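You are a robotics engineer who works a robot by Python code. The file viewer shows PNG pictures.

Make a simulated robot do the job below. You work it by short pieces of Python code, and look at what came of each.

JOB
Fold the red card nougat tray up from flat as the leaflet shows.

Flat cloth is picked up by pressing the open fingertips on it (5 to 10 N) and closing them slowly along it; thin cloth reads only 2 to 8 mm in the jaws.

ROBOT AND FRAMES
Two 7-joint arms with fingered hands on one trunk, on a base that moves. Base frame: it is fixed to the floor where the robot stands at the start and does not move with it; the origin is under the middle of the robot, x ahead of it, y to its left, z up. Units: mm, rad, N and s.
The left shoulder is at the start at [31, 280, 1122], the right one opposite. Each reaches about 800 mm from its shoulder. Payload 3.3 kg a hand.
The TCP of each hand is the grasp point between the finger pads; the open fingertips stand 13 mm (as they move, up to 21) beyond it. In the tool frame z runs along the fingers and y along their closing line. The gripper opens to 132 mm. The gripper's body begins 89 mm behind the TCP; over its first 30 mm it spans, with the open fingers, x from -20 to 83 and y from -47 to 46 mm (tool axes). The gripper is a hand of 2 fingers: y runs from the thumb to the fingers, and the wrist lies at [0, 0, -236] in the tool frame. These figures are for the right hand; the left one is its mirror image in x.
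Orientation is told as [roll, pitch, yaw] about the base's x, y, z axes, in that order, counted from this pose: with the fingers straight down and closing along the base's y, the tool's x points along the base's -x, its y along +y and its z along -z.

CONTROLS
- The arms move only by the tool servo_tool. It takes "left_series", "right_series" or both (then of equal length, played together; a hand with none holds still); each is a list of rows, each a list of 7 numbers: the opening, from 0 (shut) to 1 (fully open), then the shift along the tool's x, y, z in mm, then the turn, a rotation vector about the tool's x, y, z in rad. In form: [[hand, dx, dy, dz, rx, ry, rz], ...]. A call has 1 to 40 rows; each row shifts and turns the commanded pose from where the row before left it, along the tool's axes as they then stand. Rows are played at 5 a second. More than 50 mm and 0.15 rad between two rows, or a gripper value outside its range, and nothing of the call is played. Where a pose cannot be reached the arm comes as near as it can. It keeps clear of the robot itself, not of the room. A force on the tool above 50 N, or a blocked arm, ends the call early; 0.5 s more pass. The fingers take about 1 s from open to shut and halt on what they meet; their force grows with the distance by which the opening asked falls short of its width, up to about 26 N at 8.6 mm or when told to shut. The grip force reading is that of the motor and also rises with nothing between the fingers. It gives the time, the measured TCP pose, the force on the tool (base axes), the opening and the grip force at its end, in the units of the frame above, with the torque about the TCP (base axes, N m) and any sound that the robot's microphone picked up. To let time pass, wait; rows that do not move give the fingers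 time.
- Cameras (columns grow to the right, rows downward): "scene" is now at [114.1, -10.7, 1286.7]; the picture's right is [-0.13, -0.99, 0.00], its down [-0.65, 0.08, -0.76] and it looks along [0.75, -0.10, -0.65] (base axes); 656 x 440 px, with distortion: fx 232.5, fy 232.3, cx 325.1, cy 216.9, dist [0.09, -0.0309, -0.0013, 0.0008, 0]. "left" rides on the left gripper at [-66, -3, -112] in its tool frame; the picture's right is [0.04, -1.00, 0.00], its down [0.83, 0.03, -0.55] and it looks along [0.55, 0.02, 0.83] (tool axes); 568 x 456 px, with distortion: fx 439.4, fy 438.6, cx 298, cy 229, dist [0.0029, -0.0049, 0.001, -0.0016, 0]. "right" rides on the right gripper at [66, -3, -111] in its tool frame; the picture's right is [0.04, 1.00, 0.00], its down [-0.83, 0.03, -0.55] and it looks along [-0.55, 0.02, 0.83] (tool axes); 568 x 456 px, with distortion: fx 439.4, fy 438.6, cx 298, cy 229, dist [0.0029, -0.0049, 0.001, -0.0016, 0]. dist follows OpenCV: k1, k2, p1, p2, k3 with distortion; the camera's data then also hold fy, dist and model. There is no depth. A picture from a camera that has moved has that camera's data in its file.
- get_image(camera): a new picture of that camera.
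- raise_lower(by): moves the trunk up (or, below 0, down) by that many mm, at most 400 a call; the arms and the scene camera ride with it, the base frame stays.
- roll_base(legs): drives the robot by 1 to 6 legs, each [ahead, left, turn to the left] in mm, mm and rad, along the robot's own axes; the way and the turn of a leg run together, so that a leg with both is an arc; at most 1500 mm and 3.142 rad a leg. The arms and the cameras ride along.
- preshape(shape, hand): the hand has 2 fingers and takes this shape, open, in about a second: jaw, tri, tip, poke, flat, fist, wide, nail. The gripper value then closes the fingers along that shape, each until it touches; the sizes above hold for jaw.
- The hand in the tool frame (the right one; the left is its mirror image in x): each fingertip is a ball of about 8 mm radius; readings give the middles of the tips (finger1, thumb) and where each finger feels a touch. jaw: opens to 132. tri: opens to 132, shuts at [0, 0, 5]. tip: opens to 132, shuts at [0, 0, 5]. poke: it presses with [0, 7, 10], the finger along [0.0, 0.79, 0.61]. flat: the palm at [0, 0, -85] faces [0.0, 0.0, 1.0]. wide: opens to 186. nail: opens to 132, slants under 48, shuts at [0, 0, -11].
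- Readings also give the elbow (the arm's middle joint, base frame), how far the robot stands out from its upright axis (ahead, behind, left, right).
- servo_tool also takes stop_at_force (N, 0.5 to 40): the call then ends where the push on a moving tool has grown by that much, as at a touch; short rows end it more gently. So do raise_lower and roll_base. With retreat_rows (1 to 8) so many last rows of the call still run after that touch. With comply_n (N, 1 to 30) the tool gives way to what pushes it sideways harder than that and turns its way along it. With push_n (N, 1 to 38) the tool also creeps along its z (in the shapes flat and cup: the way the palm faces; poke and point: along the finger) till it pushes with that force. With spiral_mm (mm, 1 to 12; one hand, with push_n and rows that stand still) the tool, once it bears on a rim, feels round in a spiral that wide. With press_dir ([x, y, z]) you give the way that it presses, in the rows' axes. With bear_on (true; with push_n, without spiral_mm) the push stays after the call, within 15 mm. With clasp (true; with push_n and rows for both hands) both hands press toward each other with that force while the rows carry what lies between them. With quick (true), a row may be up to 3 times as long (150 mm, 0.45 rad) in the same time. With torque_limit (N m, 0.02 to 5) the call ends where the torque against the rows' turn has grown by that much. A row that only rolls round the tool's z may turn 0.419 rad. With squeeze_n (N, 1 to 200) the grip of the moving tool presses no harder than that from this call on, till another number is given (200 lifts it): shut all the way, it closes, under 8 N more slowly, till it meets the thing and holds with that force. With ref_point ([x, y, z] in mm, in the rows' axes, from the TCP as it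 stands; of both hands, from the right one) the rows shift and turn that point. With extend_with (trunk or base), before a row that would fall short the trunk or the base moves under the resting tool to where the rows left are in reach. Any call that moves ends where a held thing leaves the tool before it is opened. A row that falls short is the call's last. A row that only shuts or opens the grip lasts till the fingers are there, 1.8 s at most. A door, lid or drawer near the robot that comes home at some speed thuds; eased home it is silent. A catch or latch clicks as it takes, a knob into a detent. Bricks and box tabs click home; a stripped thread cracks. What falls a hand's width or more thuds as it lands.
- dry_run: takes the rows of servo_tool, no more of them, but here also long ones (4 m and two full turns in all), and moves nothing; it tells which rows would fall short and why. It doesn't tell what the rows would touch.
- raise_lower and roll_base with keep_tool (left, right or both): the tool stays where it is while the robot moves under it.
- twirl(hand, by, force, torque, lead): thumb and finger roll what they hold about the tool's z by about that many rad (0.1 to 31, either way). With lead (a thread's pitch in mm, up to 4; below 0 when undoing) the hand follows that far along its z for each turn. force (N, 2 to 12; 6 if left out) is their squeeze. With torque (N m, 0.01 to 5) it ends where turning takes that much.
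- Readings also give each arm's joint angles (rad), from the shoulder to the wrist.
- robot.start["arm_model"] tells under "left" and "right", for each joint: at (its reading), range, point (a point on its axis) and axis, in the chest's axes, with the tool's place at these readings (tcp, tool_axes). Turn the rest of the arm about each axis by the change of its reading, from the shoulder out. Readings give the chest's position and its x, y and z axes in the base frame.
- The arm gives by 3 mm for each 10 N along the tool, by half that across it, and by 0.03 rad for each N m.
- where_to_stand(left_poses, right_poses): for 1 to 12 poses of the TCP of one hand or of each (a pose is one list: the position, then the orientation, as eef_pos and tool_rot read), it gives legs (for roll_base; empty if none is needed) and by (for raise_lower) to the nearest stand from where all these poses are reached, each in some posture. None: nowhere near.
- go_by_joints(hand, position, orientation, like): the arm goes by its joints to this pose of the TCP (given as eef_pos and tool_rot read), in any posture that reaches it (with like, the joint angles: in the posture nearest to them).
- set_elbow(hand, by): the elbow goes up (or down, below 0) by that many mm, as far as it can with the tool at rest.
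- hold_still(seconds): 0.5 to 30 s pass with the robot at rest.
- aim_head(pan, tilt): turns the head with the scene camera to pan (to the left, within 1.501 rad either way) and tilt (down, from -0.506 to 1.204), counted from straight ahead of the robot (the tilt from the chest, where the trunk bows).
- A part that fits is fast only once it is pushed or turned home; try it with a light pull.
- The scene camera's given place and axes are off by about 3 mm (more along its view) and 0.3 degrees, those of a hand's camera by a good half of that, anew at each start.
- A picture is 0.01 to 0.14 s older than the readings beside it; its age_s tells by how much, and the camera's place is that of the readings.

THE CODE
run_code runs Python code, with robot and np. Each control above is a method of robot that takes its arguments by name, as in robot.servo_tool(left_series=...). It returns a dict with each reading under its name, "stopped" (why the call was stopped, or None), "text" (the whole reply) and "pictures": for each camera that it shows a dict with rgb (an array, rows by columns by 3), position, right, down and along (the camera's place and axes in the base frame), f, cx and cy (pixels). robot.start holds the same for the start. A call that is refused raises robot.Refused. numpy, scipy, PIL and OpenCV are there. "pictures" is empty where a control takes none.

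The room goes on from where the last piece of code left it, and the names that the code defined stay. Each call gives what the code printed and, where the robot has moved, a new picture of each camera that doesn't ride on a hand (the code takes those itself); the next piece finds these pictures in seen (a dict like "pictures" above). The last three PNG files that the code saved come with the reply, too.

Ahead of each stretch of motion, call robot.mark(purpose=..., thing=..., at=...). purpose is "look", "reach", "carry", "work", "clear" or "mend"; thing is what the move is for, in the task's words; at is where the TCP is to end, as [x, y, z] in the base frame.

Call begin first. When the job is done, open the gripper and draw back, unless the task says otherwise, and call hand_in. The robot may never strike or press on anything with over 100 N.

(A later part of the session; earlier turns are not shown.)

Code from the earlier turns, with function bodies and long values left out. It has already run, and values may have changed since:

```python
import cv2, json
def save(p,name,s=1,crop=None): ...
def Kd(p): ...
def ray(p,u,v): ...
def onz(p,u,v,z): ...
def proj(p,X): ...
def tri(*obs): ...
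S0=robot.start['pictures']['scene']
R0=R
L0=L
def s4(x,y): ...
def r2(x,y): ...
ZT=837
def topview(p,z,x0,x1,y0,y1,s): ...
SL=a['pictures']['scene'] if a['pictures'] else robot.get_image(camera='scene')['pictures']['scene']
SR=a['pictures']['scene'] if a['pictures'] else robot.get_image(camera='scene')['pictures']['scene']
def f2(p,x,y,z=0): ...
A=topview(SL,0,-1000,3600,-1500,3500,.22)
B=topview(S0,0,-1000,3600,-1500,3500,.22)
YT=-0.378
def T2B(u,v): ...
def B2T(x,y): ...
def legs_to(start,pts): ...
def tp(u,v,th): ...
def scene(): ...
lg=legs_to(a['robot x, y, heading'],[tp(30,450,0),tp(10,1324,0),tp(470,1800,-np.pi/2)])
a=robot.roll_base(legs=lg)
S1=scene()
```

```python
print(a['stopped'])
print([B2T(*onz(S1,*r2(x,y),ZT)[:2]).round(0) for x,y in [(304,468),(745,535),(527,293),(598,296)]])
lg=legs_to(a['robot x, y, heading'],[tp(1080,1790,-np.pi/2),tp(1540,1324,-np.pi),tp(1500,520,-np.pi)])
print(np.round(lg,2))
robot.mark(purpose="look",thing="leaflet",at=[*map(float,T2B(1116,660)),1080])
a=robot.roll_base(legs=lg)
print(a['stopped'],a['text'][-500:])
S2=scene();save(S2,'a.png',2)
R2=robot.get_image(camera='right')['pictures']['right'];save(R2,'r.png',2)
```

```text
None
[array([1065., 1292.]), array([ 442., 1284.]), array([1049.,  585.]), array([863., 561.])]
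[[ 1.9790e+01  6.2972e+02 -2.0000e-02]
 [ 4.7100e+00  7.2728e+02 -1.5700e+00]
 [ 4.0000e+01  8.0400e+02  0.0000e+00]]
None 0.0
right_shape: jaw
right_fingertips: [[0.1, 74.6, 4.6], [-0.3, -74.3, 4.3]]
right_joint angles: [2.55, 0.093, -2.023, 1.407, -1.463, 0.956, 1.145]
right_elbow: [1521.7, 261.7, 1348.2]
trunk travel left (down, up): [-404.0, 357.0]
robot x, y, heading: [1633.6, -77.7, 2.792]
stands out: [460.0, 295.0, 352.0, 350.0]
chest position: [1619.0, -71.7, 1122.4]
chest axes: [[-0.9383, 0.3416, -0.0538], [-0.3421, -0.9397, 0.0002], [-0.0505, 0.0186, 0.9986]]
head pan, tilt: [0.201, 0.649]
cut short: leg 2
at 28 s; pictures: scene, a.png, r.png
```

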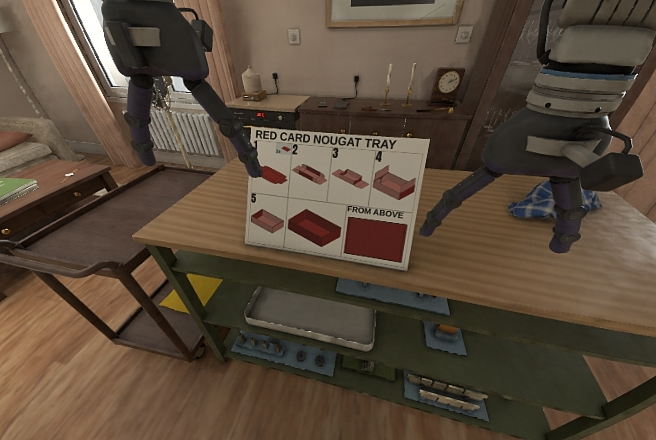

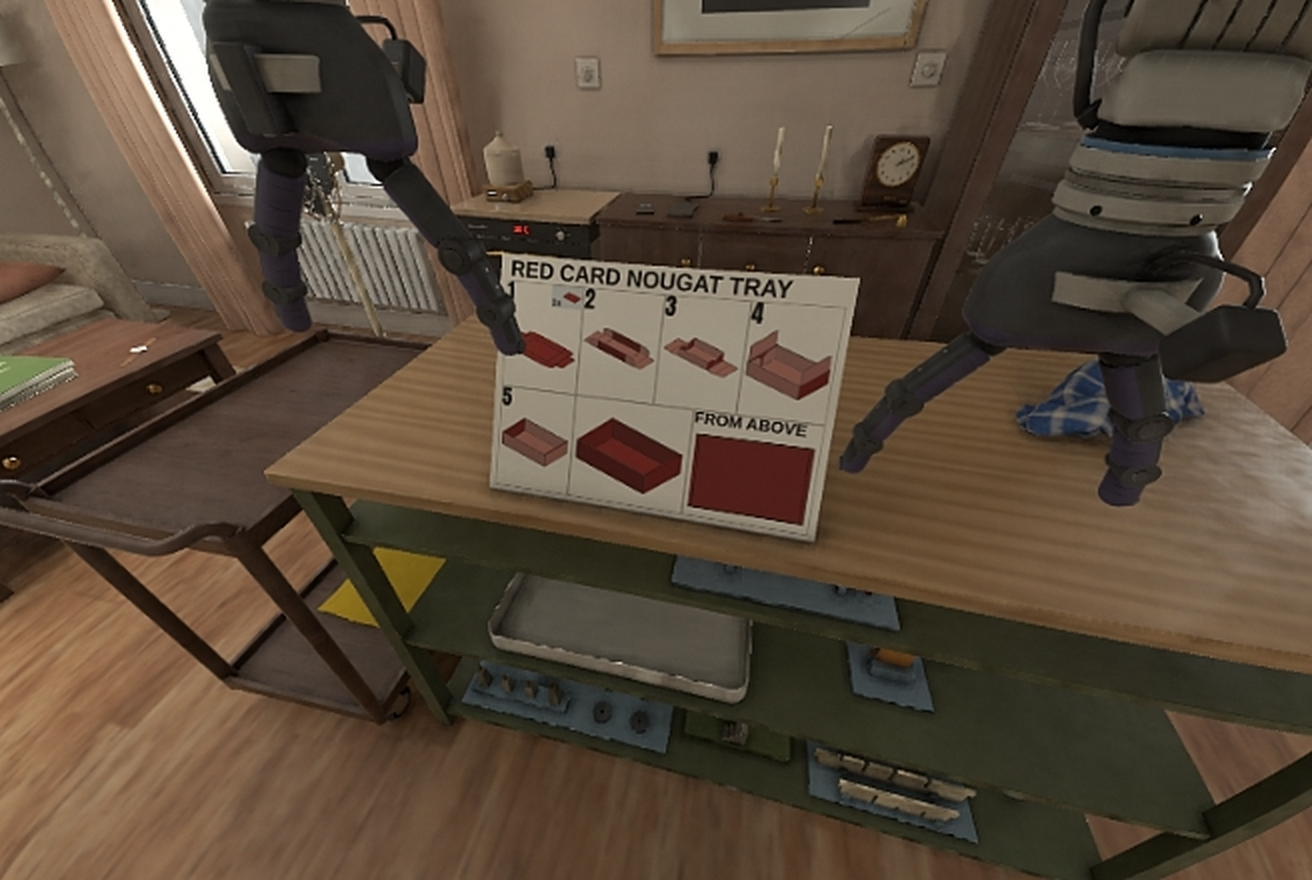

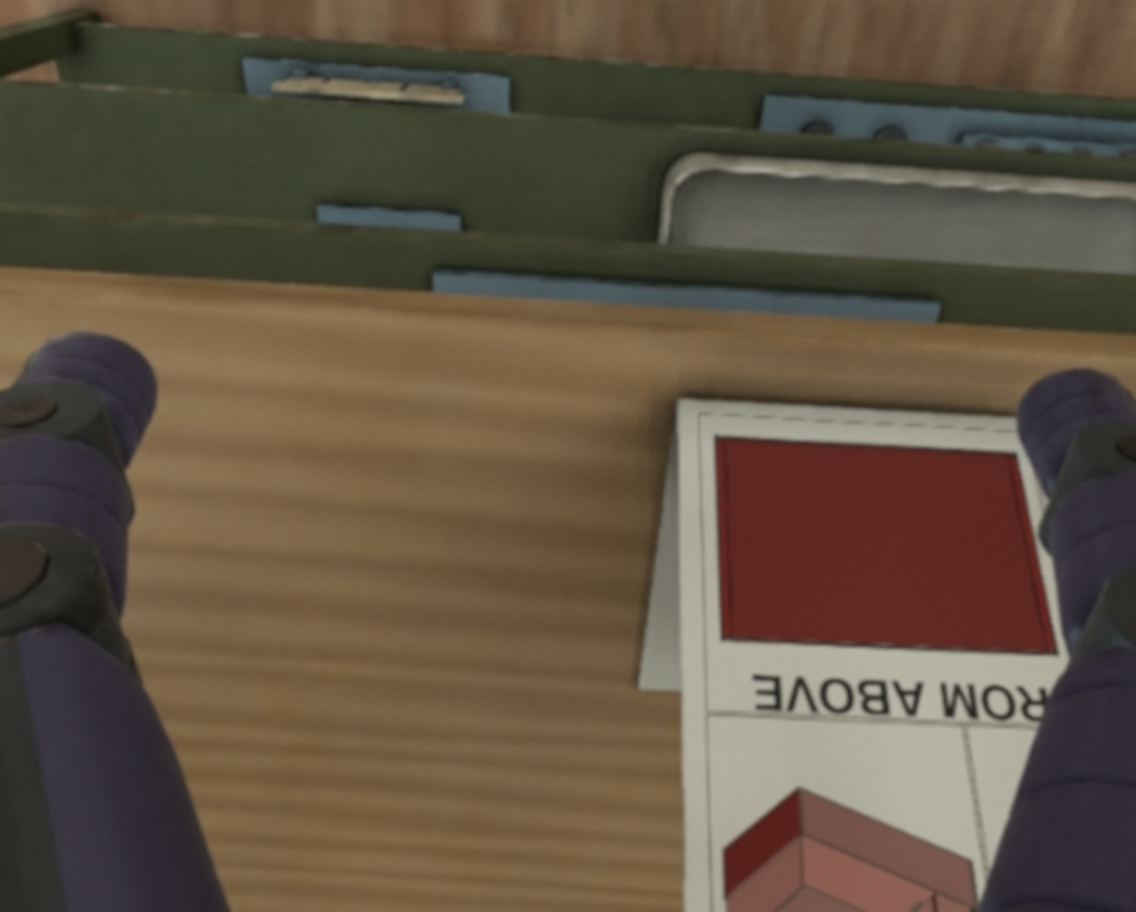

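```python
def avg(cam,n=6):
    ps=[robot.get_image(camera=cam)['pictures'][cam] for i in range(n)]
    p=dict(ps[0]);p['rgb']=np.mean([q['rgb'].astype(float) for q in ps],0).round().astype('u1');return p
S2=avg('scene',8)
save(S2,'a.png',7,(238,120,436,276))
```

```text
at 28 s; pictures: a.png
```

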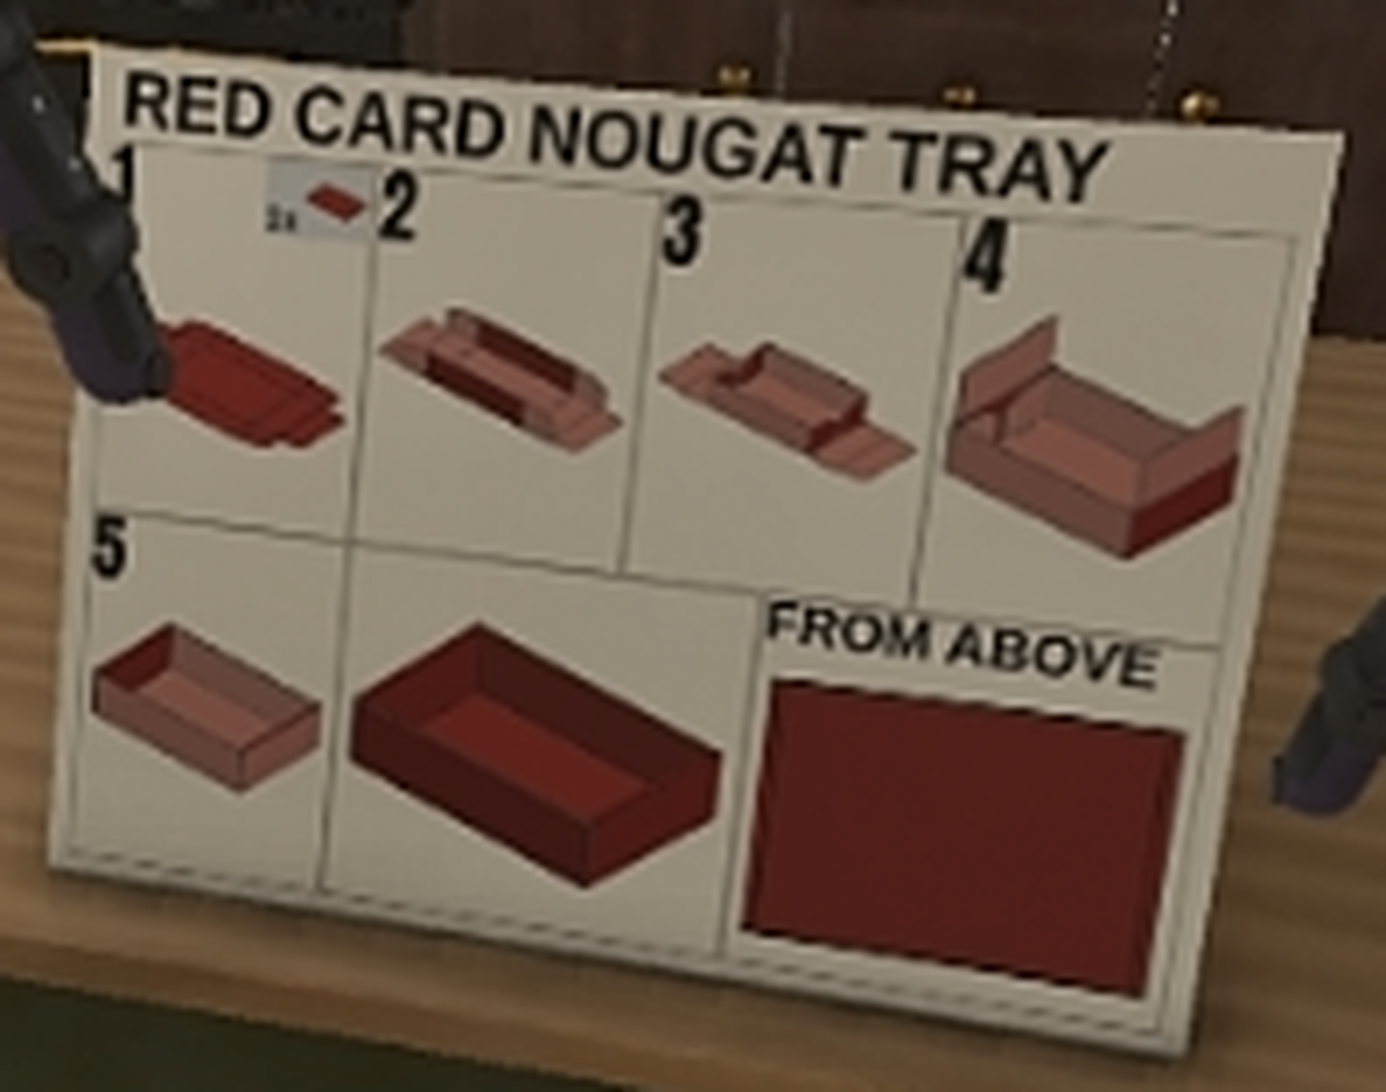

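```python
for z in (0,100,200,300):
    print(z,onz(L0,*r2(800,28),z).round(0),onz(L0,*r2(590,180),z).round(0),onz(L0,*r2(1018,100),z).round(0),onz(L0,*r2(800,52),z).round(0))
# table height from several views
for n,obs in dict(standNL=[(S0,*s4(185,403)),(SL,*r2(1200,443)),(S1,*r2(598,298))],
  tNL=[(SL,*r2(787,287)),(S1,*r2(745,535))],tFL=[(SL,*r2(1025,277)),(S1,*r2(304,468))],
  tFR=[(S0,*s4(957,381)),(S2,*r2(265,473))],tNR=[(S0,*r2(868,572)),(R0,*r2(208,24)),(SR,*r2(471,594))]).items():
    X,e=tri(*obs);print(n,B2T(*X[:2]).round(0),X[2].round(0),e)
from scipy.spatial.transform import Rotation as Rot
from scipy.optimize import least_squares
AM=robot.start['arm_model']
def fk_chest(h,q):
    m=AM[h];Rm=np.eye(3);t=np.zeros(3);pts=[]
    for i in range(7):
        ax=np.array(m['axis'][i]);ax/=np.linalg.norm(ax);p=np.array(m['point'][i])
        pts.append(Rm@p+t)
        Ri=Rot.from_rotvec(ax*(q[i]-m['at'][i])).as_matrix()
        t=Rm@(p-Ri@p)+t;Rm=Rm@Ri
    return Rm@np.array(m['tcp'])+t,Rm@np.array(m['tool_axes']).T,np.array(pts)
for h in AM:
    print(h,fk_chest(h,np.zeros(7))[0].round(0),fk_chest(h,np.zeros(7))[2].round(0).tolist(),fk_chest(h,np.zeros(7))[1].round(2).tolist())
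```

```text
0 [255. -26.   0.] [ 69. 257.   0.] [ 154. -332.    0.] [226. -29.   0.]
100 [270.  -6. 100.] [ 98. 256. 100.] [ 176. -287.  100.] [243.  -8. 100.]
200 [284.  15. 200.] [127. 254. 200.] [ 198. -243.  200.] [259.  13. 200.]
300 [298.  35. 300.] [156. 252. 300.] [ 220. -198.  300.] [276.  33. 300.]
standNL [841. 617.] 850.0 [array([ 0.2, -1.1]), array([ 0.7, -0.3]), array([0.7, 1. ])]
tNL [ 441. 1294.] 849.0 [array([ 0.2, -0. ]), array([0.4, 0.2])]
tFL [1052. 1301.] 847.0 [array([ 0.1, -0. ]), array([0.1, 0.1])]
tFR [1070. -117.] 847.0 [array([-0.4,  0.3]), array([-0.8, -0.4])]
tNR [ 445. -123.] 843.0 [array([0.5, 0.9]), array([3.6, 1. ]), array([ 0. , -1.3])]
left [  19.  280. -795.] [[16.0, 214.0, 1.0], [16.0, 280.0, 1.0], [16.0, 280.0, -86.0], [45.0, 280.0, -290.0], [18.0, 280.0, -488.0], [18.0, 280.0, -559.0], [18.0, 280.0, -614.0]] [[0.0, 1.0, 0.0], [1.0, 0.0, 0.0], [0.0, 0.0, -1.0]]
right [  19. -280. -795.] [[16.0, -214.0, 1.0], [16.0, -281.0, 1.0], [16.0, -280.0, -87.0], [45.0, -281.0, -290.0], [18.0, -280.0, -488.0], [18.0, -280.0, -559.0], [18.0, -280.0, -614.0]] [[-0.0, 1.0, 0.0], [1.0, -0.0, 0.0], [0.0, 0.0, -1.0]]
at 28 s; pictures: none, as the robot has not moved
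```

```python
ZT=848
cs=[onz(S0,*s4(x,y),ZT)[:2] for x,y in [(93,581),(180,489),(657,650),(677,540)]]
cc=np.mean(cs,0);print(cc,B2T(*cc))
vc=float(B2T(*cc)[1])
lg=legs_to(a['robot x, y, heading'],[tp(1540,1324,-np.pi),tp(1080,1790,-np.pi/2),tp(470,1790,-np.pi/2),tp(10,1324,0),tp(60,vc+350,0)])
print(np.round(lg,2))
robot.mark(purpose="reach",thing="red card nougat tray",at=[*map(float,T2B(510,vc-141)),1080])
a=robot.roll_base(legs=lg)
print(a['stopped'],a['text'][-330:])
S3=scene();save(S3,'a.png',2)
print(B2T(*a['robot x, y, heading'][:2]),a['robot x, y, heading'][2]-YT)
```

```text
[717.93290978  56.30302882] [646.47083134 317.29033743]
[[-9.5914000e+02 -1.7627003e+05 -6.3100000e+00]
 [-4.7100000e+00 -7.2728000e+02  1.5700000e+00]
 [ 0.0000000e+00 -6.1000000e+02  0.0000000e+00]
 [ 4.7100000e+00 -7.2728000e+02  1.5700000e+00]
 [ 5.0000000e+01 -6.5671000e+02  0.0000000e+00]]
Traceback (most recent call last):
  File "code10", line 9, in <module>
    a=robot.roll_base(legs=lg)
Refused: -176270.03079492087 is not a number from -1500 to 1500
at 28 s; pictures: none, as the robot has not moved
```

```python
def legs_to(start,pts):
    x,y,h=start;out=[]
    for (X,Y,H) in pts:
        d=np.array([np.cos(h)*(X-x)+np.sin(h)*(Y-y),-np.sin(h)*(X-x)+np.cos(h)*(Y-y)]);t=(H-h+np.pi)%(2*np.pi)-np.pi
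        if abs(t)>1e-6:
            V=np.array([[np.sin(t),-(1-np.cos(t))],[1-np.cos(t),np.sin(t)]])/t
            d=np.linalg.solve(V,d)
        out.append([float(d[0]),float(d[1]),float(t)]);x,y,h=X,Y,H
    return out
lg=legs_to(a['robot x, y, heading'],[tp(1540,1324,-np.pi),tp(1080,1790,-np.pi/2),tp(470,1790,-np.pi/2),tp(10,1324,0),tp(60,vc+150,0)])
print(np.round(lg,2))
assert max(abs(l[2]) for l in lg)<1.7
a=robot.roll_base(legs=lg)
print(a['stopped'],a['text'][-330:])
S3=scene();save(S3,'a.png',2)
print(B2T(*a['robot x, y, heading'][:2]),a['robot x, y, heading'][2]-YT)
```

```text
[[-4.3200e+00 -7.9336e+02 -3.0000e-02]
 [-4.7100e+00 -7.2728e+02  1.5700e+00]
 [ 0.0000e+00 -6.1000e+02  0.0000e+00]
 [ 4.7100e+00 -7.2728e+02  1.5700e+00]
 [ 5.0000e+01 -8.5671e+02  0.0000e+00]]
None  149.0, 1348.7]
trunk travel left (down, up): [-404.0, 357.0]
robot x, y, heading: [215.7, 490.9, -0.418]
stands out: [459.0, 295.0, 350.0, 353.0]
chest position: [227.3, 486.3, 1122.1]
chest axes: [[0.9117, -0.4074, -0.0535], [0.4081, 0.9129, 0.0016], [0.0482, -0.0233, 0.9986]]
head pan, tilt: [0.201, 0.649]
cut short: leg 2, 4
[ 19.29984432 535.8514869 ] -0.03999999999999998
at 47 s; pictures: scene, a.png
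```

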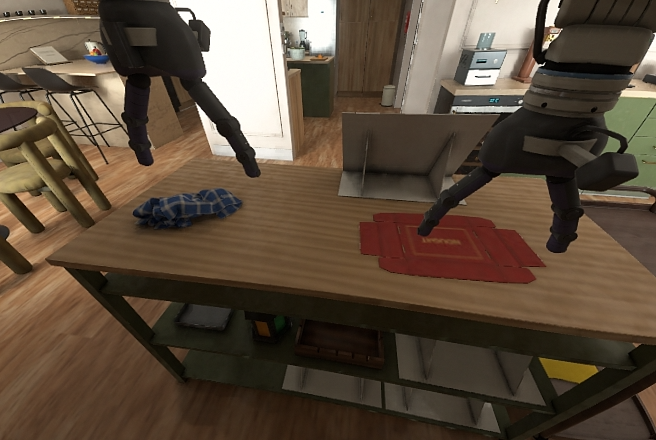

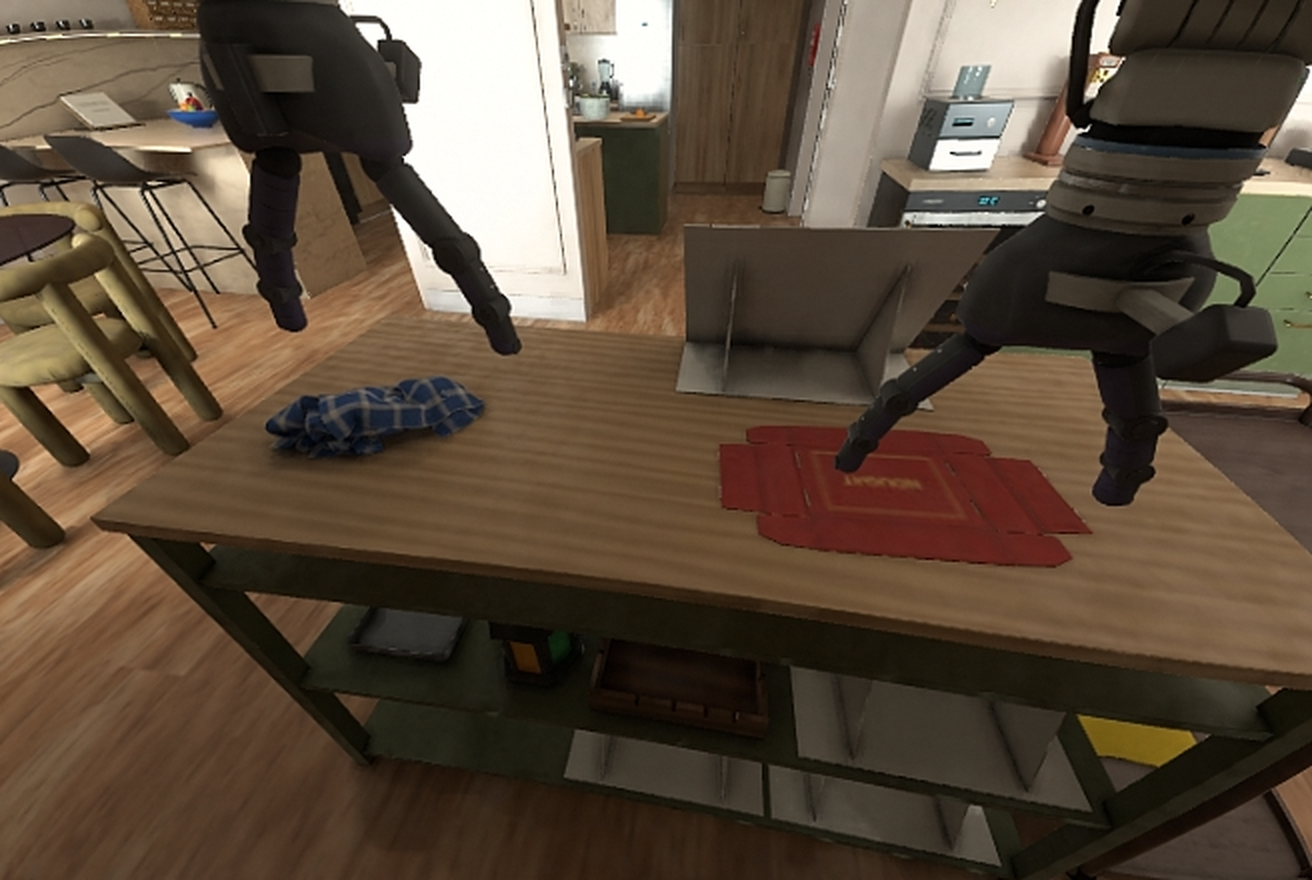

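```python
R3=avg('right',6);S3=avg('scene',6)
save(R3,'r.png',2.5)
save(S3,'a.png',6,(350,200,560,295))
print([B2T(*onz(S3,*r2(x,y),ZT)[:2]).round(0) for x,y in [(92,519),(600,580),(1300,668)]])
```

```text
[array([ 433., 1283.]), array([435., 655.]), array([450.,   2.])]
at 47 s; pictures: r.png, a.png
```

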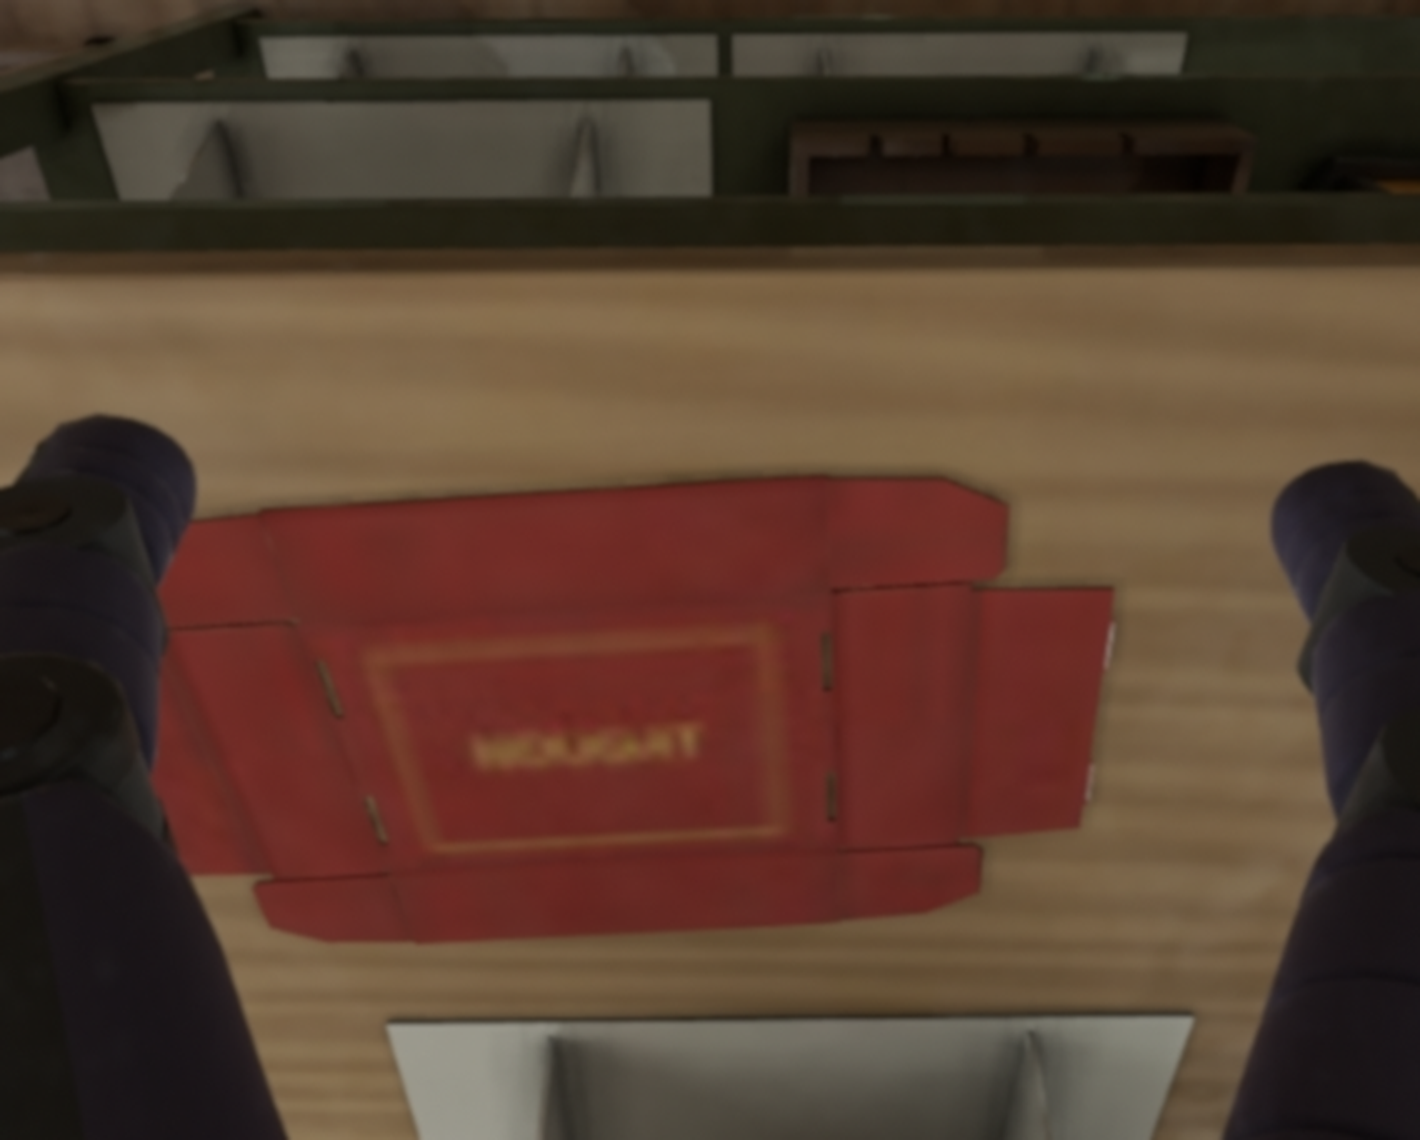

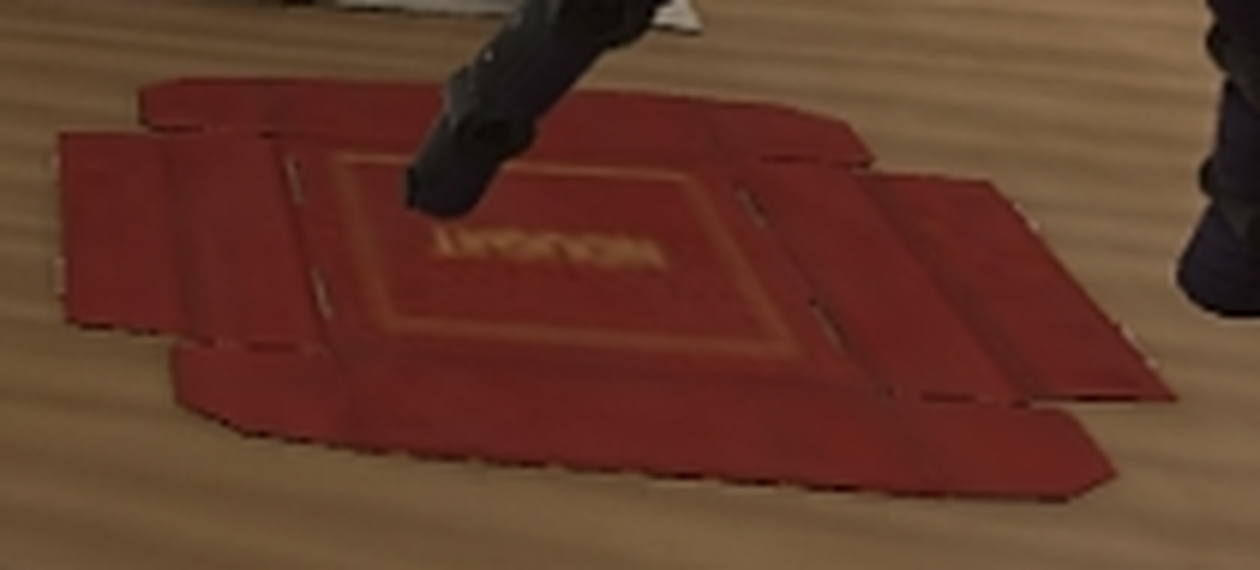

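```python
def cardview(p,c,yaw,z,s=2.5,ha=240,hb=150):
    # picture right = robot right, up = away
    aa=np.arange(ha,-ha,-1/s);bb=np.arange(hb,-hb,-1/s)
    Bq,Aq=np.meshgrid(bb,aa,indexing='ij')
    X=c[0]+Bq*np.cos(yaw)-Aq*np.sin(yaw);Y=c[1]+Bq*np.sin(yaw)+Aq*np.cos(yaw)
    P=np.stack([X.ravel(),Y.ravel(),np.full(X.size,z)],1)
    cc_=(P-np.array(p['position']))@np.array([p['right'],p['down'],p['along']]).T
    K,d=Kd(p);a_=cc_[:,0]/cc_[:,2];b=cc_[:,1]/cc_[:,2];r=a_*a_+b*b
    k=1+d[0]*r+d[1]*r**2
    u=a_*k+2*d[2]*a_*b+d[3]*(r+2*a_*a_);v=b*k+d[2]*(r+2*b*b)+2*d[3]*a_*b
    u=u*K[0,0]+K[0,2];v=v*K[1,1]+K[1,2]
    bad=(cc_[:,2]<=0)|(r>3.2);u[bad]=-9;v[bad]=-9
    return cv2.remap(p['rgb'],u.reshape(X.shape).astype('f4'),v.reshape(X.shape).astype('f4'),cv2.INTER_CUBIC)
def rs(x,y,s,o=(0,0)): return (o[0]+(x+.5)/s-.5,o[1]+(y+.5)/s-.5)
bc=np.array([onz(R3,*rs(x,y,2.5),ZT) for x,y in [(297,621),(833,591),(388,875),(836,851)]])
C0=bc.mean(0);d=(bc[1]+bc[3]-bc[0]-bc[2])/2;yaw0=np.arctan2(-d[0],d[1]);print(C0,yaw0,np.linalg.norm(d),np.linalg.norm((bc[2]+bc[3]-bc[0]-bc[1])/2))
def gam(a,g=.7): return (255*(a/255.)**g).astype('u1')
def grid(im,s,ha,hb,step=50):
    im=im.copy()
    for k in range(-300,301,step):
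        for j in range(-300,301,step):
            cv2.drawMarker(im,(int((ha-k)*s),int((hb-j)*s)),(0,255,255),cv2.MARKER_CROSS,7,1)
    return im
for n,p in (('a',R3),('b',R0),('c',SL)):
    save(grid(gam(cardview(p,C0,yaw0,ZT)),2.5,240,150),n+'.png')
```

```text
[714.81599551  52.37552679 848.        ] -0.3122060323251937 205.93857847770718 143.5705710230101
at 47 s; pictures: a.png, b.png, c.png
```

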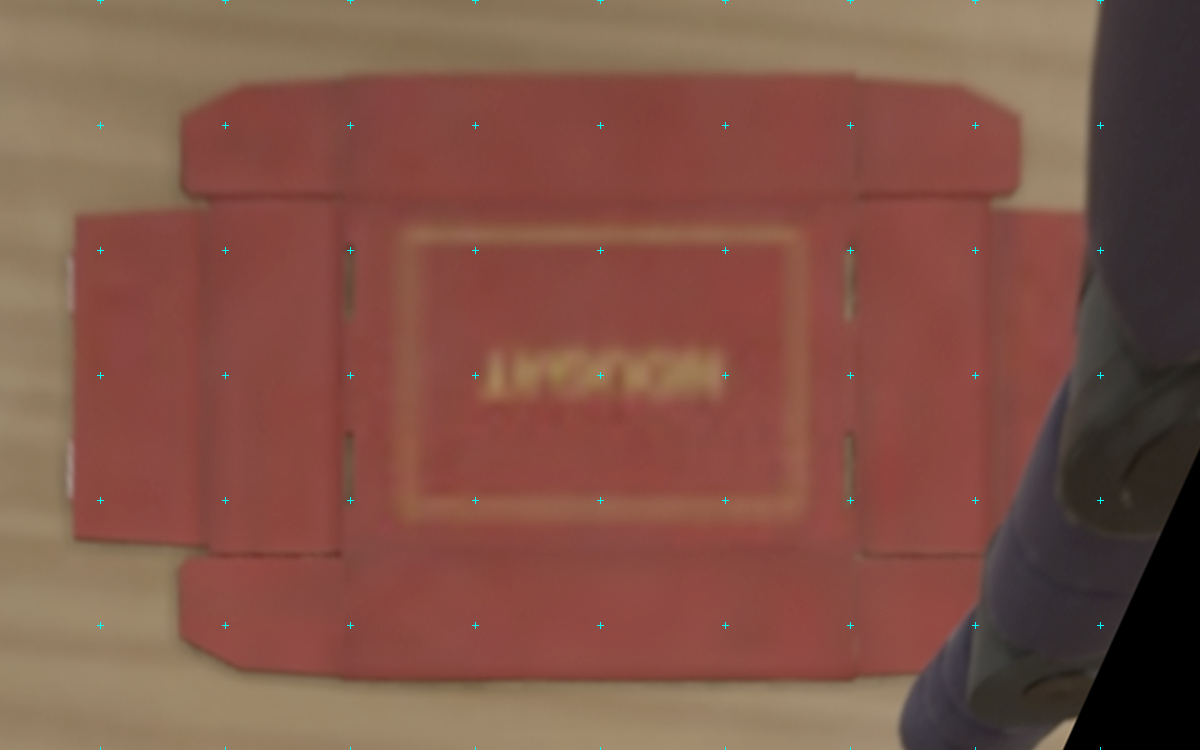

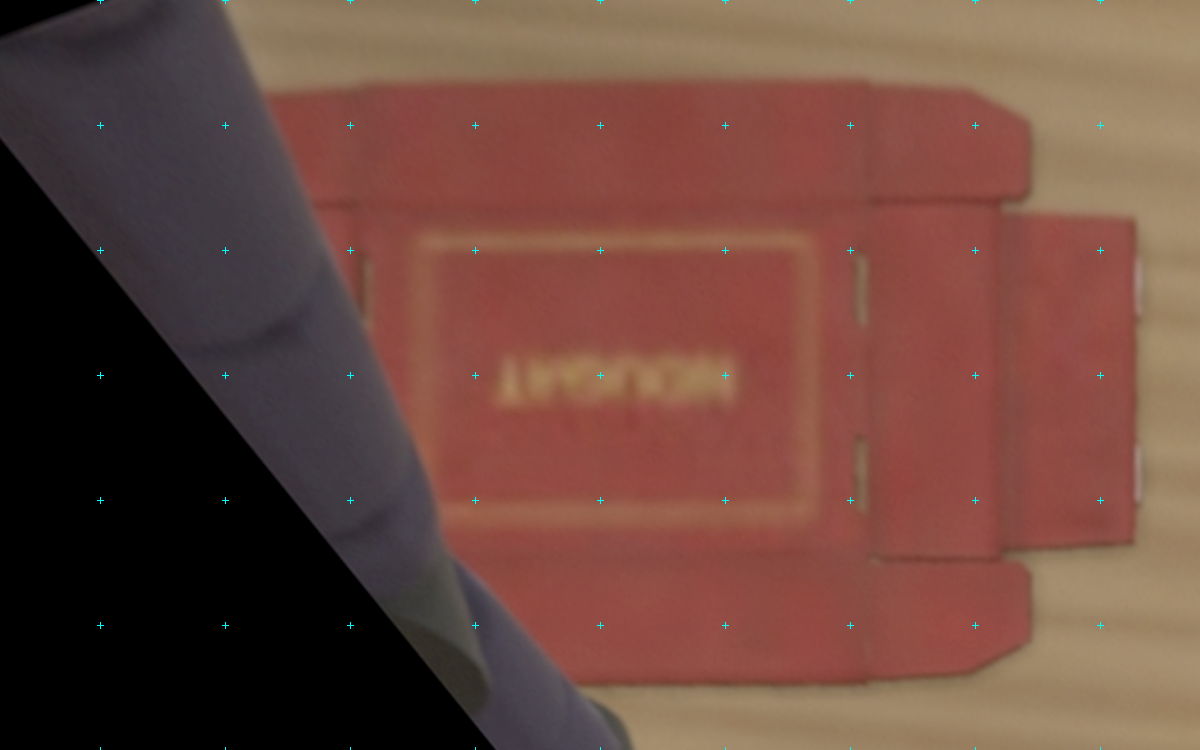

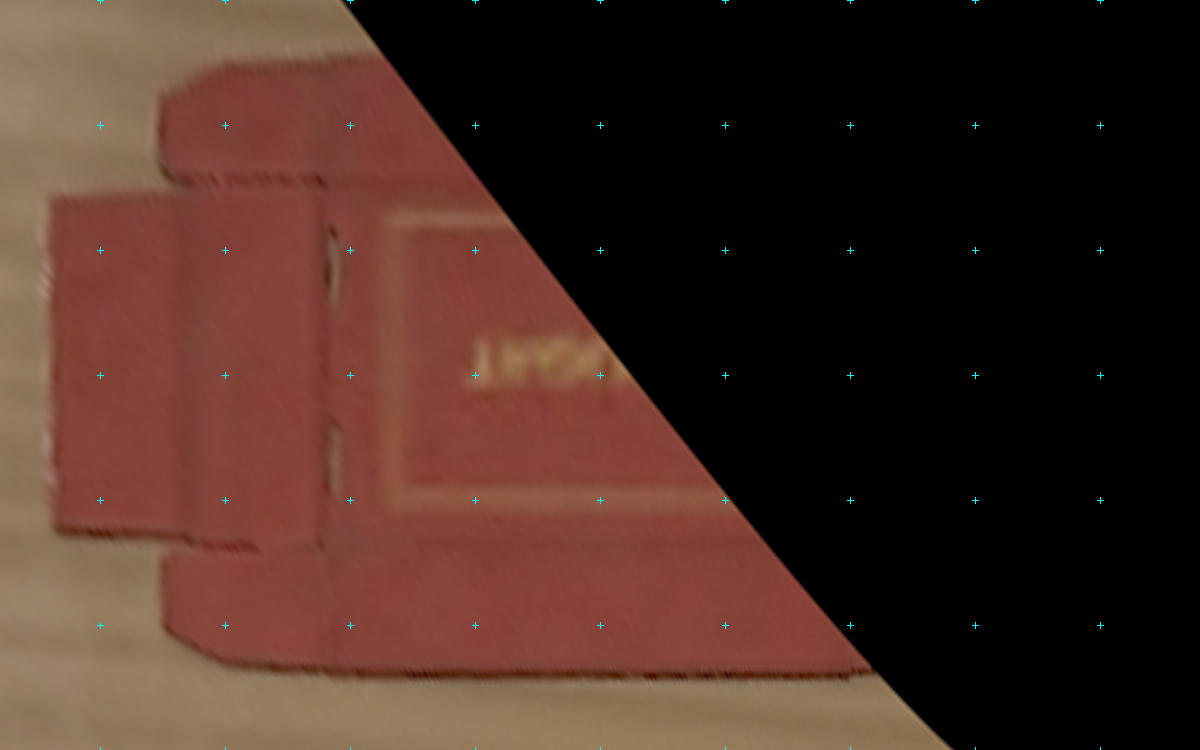

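```python
RNG={h:np.array(AM[h]['range']) for h in AM}
def rodr(ax,t):
    K=np.array([[0,-ax[2],ax[1]],[ax[2],0,-ax[0]],[-ax[1],ax[0],0]]);return np.eye(3)+np.sin(t)*K+(1-np.cos(t))*K@K
AX={h:np.array(AM[h]['axis'])/np.linalg.norm(AM[h]['axis'],axis=1)[:,None] for h in AM};PT={h:np.array(AM[h]['point']) for h in AM}
def fkj(h,q):
    m=AM[h];Rm=np.eye(3);t=np.zeros(3);P=[];W=[]
    for i in range(7):
        P.append(Rm@PT[h][i]+t);W.append(Rm@AX[h][i])
        Ri=rodr(AX[h][i],q[i]-m['at'][i]);t=Rm@(PT[h][i]-Ri@PT[h][i])+t;Rm=Rm@Ri
    p=Rm@np.array(m['tcp'])+t;P=np.array(P);W=np.array(W)
    return p,Rm@np.array(m['tool_axes']).T,P,np.vstack([np.cross(W,p-P).T,W.T*200])
def ik(h,p,R_,q0,it=80,center=.15):
    q=np.array(q0,float);lo,hi=RNG[h].T;mid=(lo+hi)/2;w=(hi-lo)/2
    for k in range(it):
        pp,RR,P,J=fkj(h,q)
        e=np.r_[p-pp,200*Rot.from_matrix(R_@RR.T).as_rotvec()]
        Jp=J.T@np.linalg.inv(J@J.T+25*np.eye(6))
        g=-((q-mid)/w)**7
        dq=Jp@e+(center*(np.eye(7)-Jp@J)@g if k<it-8 else 0)
        q=np.clip(q+dq/max(1,np.abs(dq).max()/.25),lo,hi)
    pp,RR,P,J=fkj(h,q)
    return q,np.linalg.norm(np.r_[p-pp,200*Rot.from_matrix(R_@RR.T).as_rotvec()]),P,np.min(np.minimum(q-lo,hi-q))
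RD=np.diag([-1.,1,-1])
def ori(yaw=0,tx=0,ty=0):
    "yaw about the tool's own axis, then tilt about x (wrist goes to -y for +), then about y (wrist goes to +x for +); degrees"
    return Rot.from_euler('zxy',[yaw,tx,ty],degrees=True).as_matrix()@RD
Rc=np.array(robot.start['chest axes']).T
def ikl(h,p,R_,q0,dz=0):
    return ik(h,Rc.T@(np.array(p,float)-[12,0,1122+dz]),Rc.T@R_,q0)
qR=np.array(a['right_joint angles']);qL=np.array(a['left_joint angles'])
poses=[((505,-60,855),0,0,0),((505,-30,855),0,0,-20),((380,0,855),0,0,0),((380,-20,855),90,25,0),((260,-30,845),90,40,-10),((340,-30,890),90,40,0),((480,-50,855),90,0,0),((480,-50,855),90,0,12),((380,-130,870),90,0,0),((380,-130,870),90,30,0),((380,-200,855),0,12,0),((380,-230,855),0,50,0),((380,-90,880),0,-20,0)]
for dz,q0,nm in [(0,qR,'up'),(-80,qR,'up'),(100,[.5,.5,0,1.4,0,-1.4,0],'down'),(180,[.5,.5,0,1.4,0,-1.4,0],'down')]:
    print(nm,dz)
    for p,yw,tx,ty in poses:
        q,e,P,m=ikl('right',p,ori(yw,tx,ty),q0,dz);print('  ',p,yw,tx,ty,'err %.0f marg %.2f'%(e,m),q.round(2),(Rc@P[3]+[12,0,1122+dz]).round(0))
```

```text
up 0
   (505, -60, 855) 0 0 0 err 9 marg 0.00 [ 1.89 -0.39 -2.57  0.64 -0.91  1.01  1.26] [ 288. -155. 1169.]
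   (505, -30, 855) 0 0 -20 err 0 marg 0.22 [ 1.87 -0.18 -1.95  1.13 -1.2   0.06  1.34] [ 303. -202. 1182.]
   (380, 0, 855) 0 0 0 err 0 marg 0.15 [ 1.99 -0.25 -1.99  1.31 -1.16  0.47  1.58] [ 289. -183. 1211.]
   (380, -20, 855) 90 25 0 err 0 marg 0.49 [ 1.77  0.3  -1.75  1.74 -0.97  0.16 -0.06] [ 312. -339. 1161.]
   (260, -30, 845) 90 40 -10 err 0 marg 0.06 [ 1.48  0.6  -1.65  2.45 -0.86 -0.47 -0.02] [ 282. -421. 1083.]
   (340, -30, 890) 90 40 0 err 0 marg 0.45 [ 1.67  0.6  -1.62  2.06 -0.83  0.09 -0.07] [ 285. -421. 1133.]
   (480, -50, 855) 90 0 0 err 0 marg 0.06 [ 1.91 -0.34 -2.32  0.76 -1.13  0.79 -0.4 ] [ 290. -164. 1180.]
   (480, -50, 855) 90 0 12 err 121 marg 0.00 [ 1.88 -0.4  -2.57  0.55 -0.42  1.42  0.08] [ 287. -152. 1165.]
   (380, -130, 870) 90 0 0 err 0 marg 0.32 [ 2.07  0.19 -2.01  1.76 -1.15  0.37 -0.02] [ 295. -309. 1238.]
   (380, -130, 870) 90 30 0 err 0 marg 0.48 [ 1.76  0.72 -1.72  1.92 -0.98  0.25 -0.29] [ 264. -451. 1151.]
   (380, -200, 855) 0 12 0 err 0 marg 0.33 [ 1.95  0.63 -1.92  1.91 -1.14  0.26  1.3 ] [ 269. -431. 1193.]
   (380, -230, 855) 0 50 0 err 0 marg 0.62 [ 1.48  1.12 -1.61  1.75 -0.85  0.6   0.78] [ 178. -531. 1099.]
   (380, -90, 880) 0 -20 0 err 0 marg 0.03 [ 2.15 -0.37 -2.21  1.32 -1.28  0.69  1.5 ] [ 264. -153. 1239.]
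up -80
   (505, -60, 855) 0 0 0 err 41 marg 0.00 [ 2.09 -0.4  -2.57  0.7  -0.82  1.21  1.35] [ 273. -154. 1140.]
   (505, -30, 855) 0 0 -20 err 0 marg 0.20 [ 2.1  -0.2  -2.    1.14 -1.2   0.31  1.37] [ 282. -197. 1161.]
   (380, 0, 855) 0 0 0 err 0 marg 0.15 [ 2.23 -0.26 -2.    1.31 -1.14  0.72  1.59] [ 261. -182. 1189.]
   (380, -20, 855) 90 25 0 err 0 marg 0.48 [ 2.    0.3  -1.74  1.76 -0.98  0.36  0.04] [ 296. -339. 1142.]
   (260, -30, 845) 90 40 -10 err 11 marg 0.00 [ 1.86  0.58 -1.64  2.51 -0.85 -0.24  0.31] [ 280. -416. 1102.]
   (340, -30, 890) 90 40 0 err 0 marg 0.44 [ 1.9   0.6  -1.59  2.07 -0.86  0.27  0.1 ] [ 275. -421. 1112.]
   (480, -50, 855) 90 0 0 err 0 marg 0.04 [ 2.13 -0.36 -2.46  0.82 -1.01  1.06 -0.3 ] [ 271. -161. 1153.]
   (480, -50, 855) 90 0 12 err 118 marg 0.00 [ 2.05 -0.39 -2.57  0.61 -0.29  1.55  0.2 ] [ 277. -154. 1130.]
   (380, -130, 870) 90 0 0 err 0 marg 0.31 [ 2.29  0.18 -2.02  1.73 -1.16  0.61 -0.04] [ 263. -306. 1214.]
   (380, -130, 870) 90 30 0 err 0 marg 0.45 [ 2.    0.71 -1.73  1.93 -1.02  0.45 -0.17] [ 251. -449. 1126.]
   (380, -200, 855) 0 12 0 err 0 marg 0.30 [ 2.19  0.61 -1.95  1.9  -1.16  0.48  1.34] [ 247. -426. 1171.]
   (380, -230, 855) 0 50 0 err 0 marg 0.52 [ 1.72  1.15 -1.62  1.82 -0.94  0.69  0.92] [ 171. -535. 1055.]
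   (380, -90, 880) 0 -20 0 err 0 marg 0.00 [ 2.39 -0.4  -2.27  1.3  -1.26  0.95  1.41] [ 227. -147. 1209.]
down 100
   (505, -60, 855) 0 0 0 err 0 marg 0.10 [ 1.16 -0.3  -0.16  0.42 -0.79 -1.55 -0.44] [ 288. -190. 1124.]
   (505, -30, 855) 0 0 -20 err 0 marg 0.16 [ 0.75 -0.24 -0.53  1.19 -0.44 -1.62 -0.56] [ 226. -198. 1023.]
   (380, 0, 855) 0 0 0 err 2 marg 0.00 [ 0.61 -0.34 -0.7   1.37  0.3  -2.01 -1.09] [ 189. -167. 1005.]
   (380, -20, 855) 90 25 0 err 7 marg 0.00 [ 0.49 -0.24 -0.56  1.58  1.06 -2.01  2.79] [ 168. -197.  979.]
   (260, -30, 845) 90 40 -10 err 0 marg 0.31 [ 0.71  0.61 -1.18  2.2  -0.97 -0.61 -0.65] [ 193. -426. 1029.]
   (340, -30, 890) 90 40 0 err 0 marg 0.47 [ 1.17  0.56 -1.35  1.9  -0.99 -0.12 -0.42] [ 266. -412. 1114.]
   (480, -50, 855) 90 0 0 err 37 marg 0.00 [ 1.   -0.4  -0.45  0.64  0.99 -1.72  2.78] [ 257. -155. 1089.]
   (480, -50, 855) 90 0 12 err 81 marg 0.00 [ 1.2  -0.4  -0.1   0.3   0.15 -1.67  3.  ] [ 283. -164. 1139.]
   (380, -130, 870) 90 0 0 err 127 marg 0.00 [ 0.81  0.14 -1.05  1.72  1.03 -2.01  3.  ] [ 239. -296. 1020.]
   (380, -130, 870) 90 30 0 err 0 marg 0.43 [ 1.35  0.69 -1.52  1.77 -1.04  0.04 -0.55] [ 262. -444. 1158.]
   (380, -200, 855) 0 12 0 err 58 marg 0.00 [ 0.37 -0.13 -0.04  1.88  0.16 -2.01 -1.63] [ 145. -241.  957.]
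   (380, -230, 855) 0 50 0 err 110 marg 0.00 [ 0.69 -0.33  1.03  1.62 -0.05 -2.01 -2.16] [ 209. -209. 1003.]
   (380, -90, 880) 0 -20 0 err 92 marg 0.00 [ 0.71 -0.22 -0.78  1.44  0.07 -2.01 -0.91] [ 214. -197. 1012.]
down 180
   (505, -60, 855) 0 0 0 err 4 marg 0.03 [ 1.04 -0.37 -0.23  0.32  0.01 -1.35 -1.14] [ 268. -169. 1178.]
   (505, -30, 855) 0 0 -20 err 0 marg 0.23 [ 0.81 -0.17 -0.74  0.91 -0.55 -1.28 -0.29] [ 238. -212. 1110.]
   (380, 0, 855) 0 0 0 err 0 marg 0.05 [ 0.51 -0.35 -0.53  1.17 -0.21 -1.75 -0.74] [ 170. -168. 1072.]
   (380, -20, 855) 90 25 0 err 21 marg 0.00 [ 0.39 -0.4  -0.27  1.33  1.1  -1.69  2.44] [ 143. -160. 1061.]
   (260, -30, 845) 90 40 -10 err 0 marg 0.58 [ 0.3   0.5  -0.89  1.93 -0.89 -0.61 -1.2 ] [ 111. -402. 1049.]
   (340, -30, 890) 90 40 0 err 0 marg 0.46 [ 0.87  0.49 -1.19  1.68 -1.   -0.22 -0.77] [ 232. -395. 1126.]
   (480, -50, 855) 90 0 0 err 63 marg 0.00 [ 0.97 -0.4  -0.18  0.4   0.68 -1.35  2.98] [ 257. -162. 1163.]
   (480, -50, 855) 90 0 12 err 104 marg 0.00 [ 1.18 -0.4  -0.07  0.05  0.05 -1.39  3.  ] [ 282. -165. 1214.]
   (380, -130, 870) 90 0 0 err 11 marg 0.00 [ 0.57  0.03 -0.89  1.48  1.08 -2.01  2.93] [ 188. -267. 1057.]
   (380, -130, 870) 90 30 0 err 0 marg 0.42 [ 1.05  0.62 -1.35  1.55 -1.04 -0.08 -0.82] [ 245. -426. 1171.]
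   (380, -200, 855) 0 12 0 err 0 marg 0.10 [ 0.27 -0.18  0.05  1.69  0.08 -1.9  -1.65] [ 117. -230. 1028.]
   (380, -230, 855) 0 50 0 err 24 marg 0.00 [ 0.69 -0.29  1.27  1.3  -0.4  -2.01 -2.03] [ 205. -223. 1077.]
   (380, -90, 880) 0 -20 0 err 6 marg 0.00 [ 0.61 -0.2  -0.8   1.25  0.03 -2.01 -0.85] [ 194. -203. 1074.]
at 47 s; pictures: none, as the robot has not moved
```

```python
robot.mark(purpose="reach",thing="red card nougat tray",at=[*map(float,T2B(510,vc-141)),1080])
a=robot.preshape(shape='nail',hand='right');print(a['right_fingertips'],a['right_opening'])
a=robot.servo_tool(right_series=[[0.3,0,0,0,0,0,0]]);print(a['right_fingertips'],a['right_opening'])
R4=avg('right',6);S4=avg('scene',6)
save(gam(R4['rgb']),'r.png',2.5)
save(gam(S4['rgb']),'a.png',6,(430,110,656,290))
```

```text
[[0.1, 74.6, 4.6], [-0.3, -74.3, 4.3]] 132.2
[[-0.6, 26.9, -10.9], [-0.3, -28.9, -11.3]] 38.5
at 52 s; pictures: scene, r.png, a.png
```

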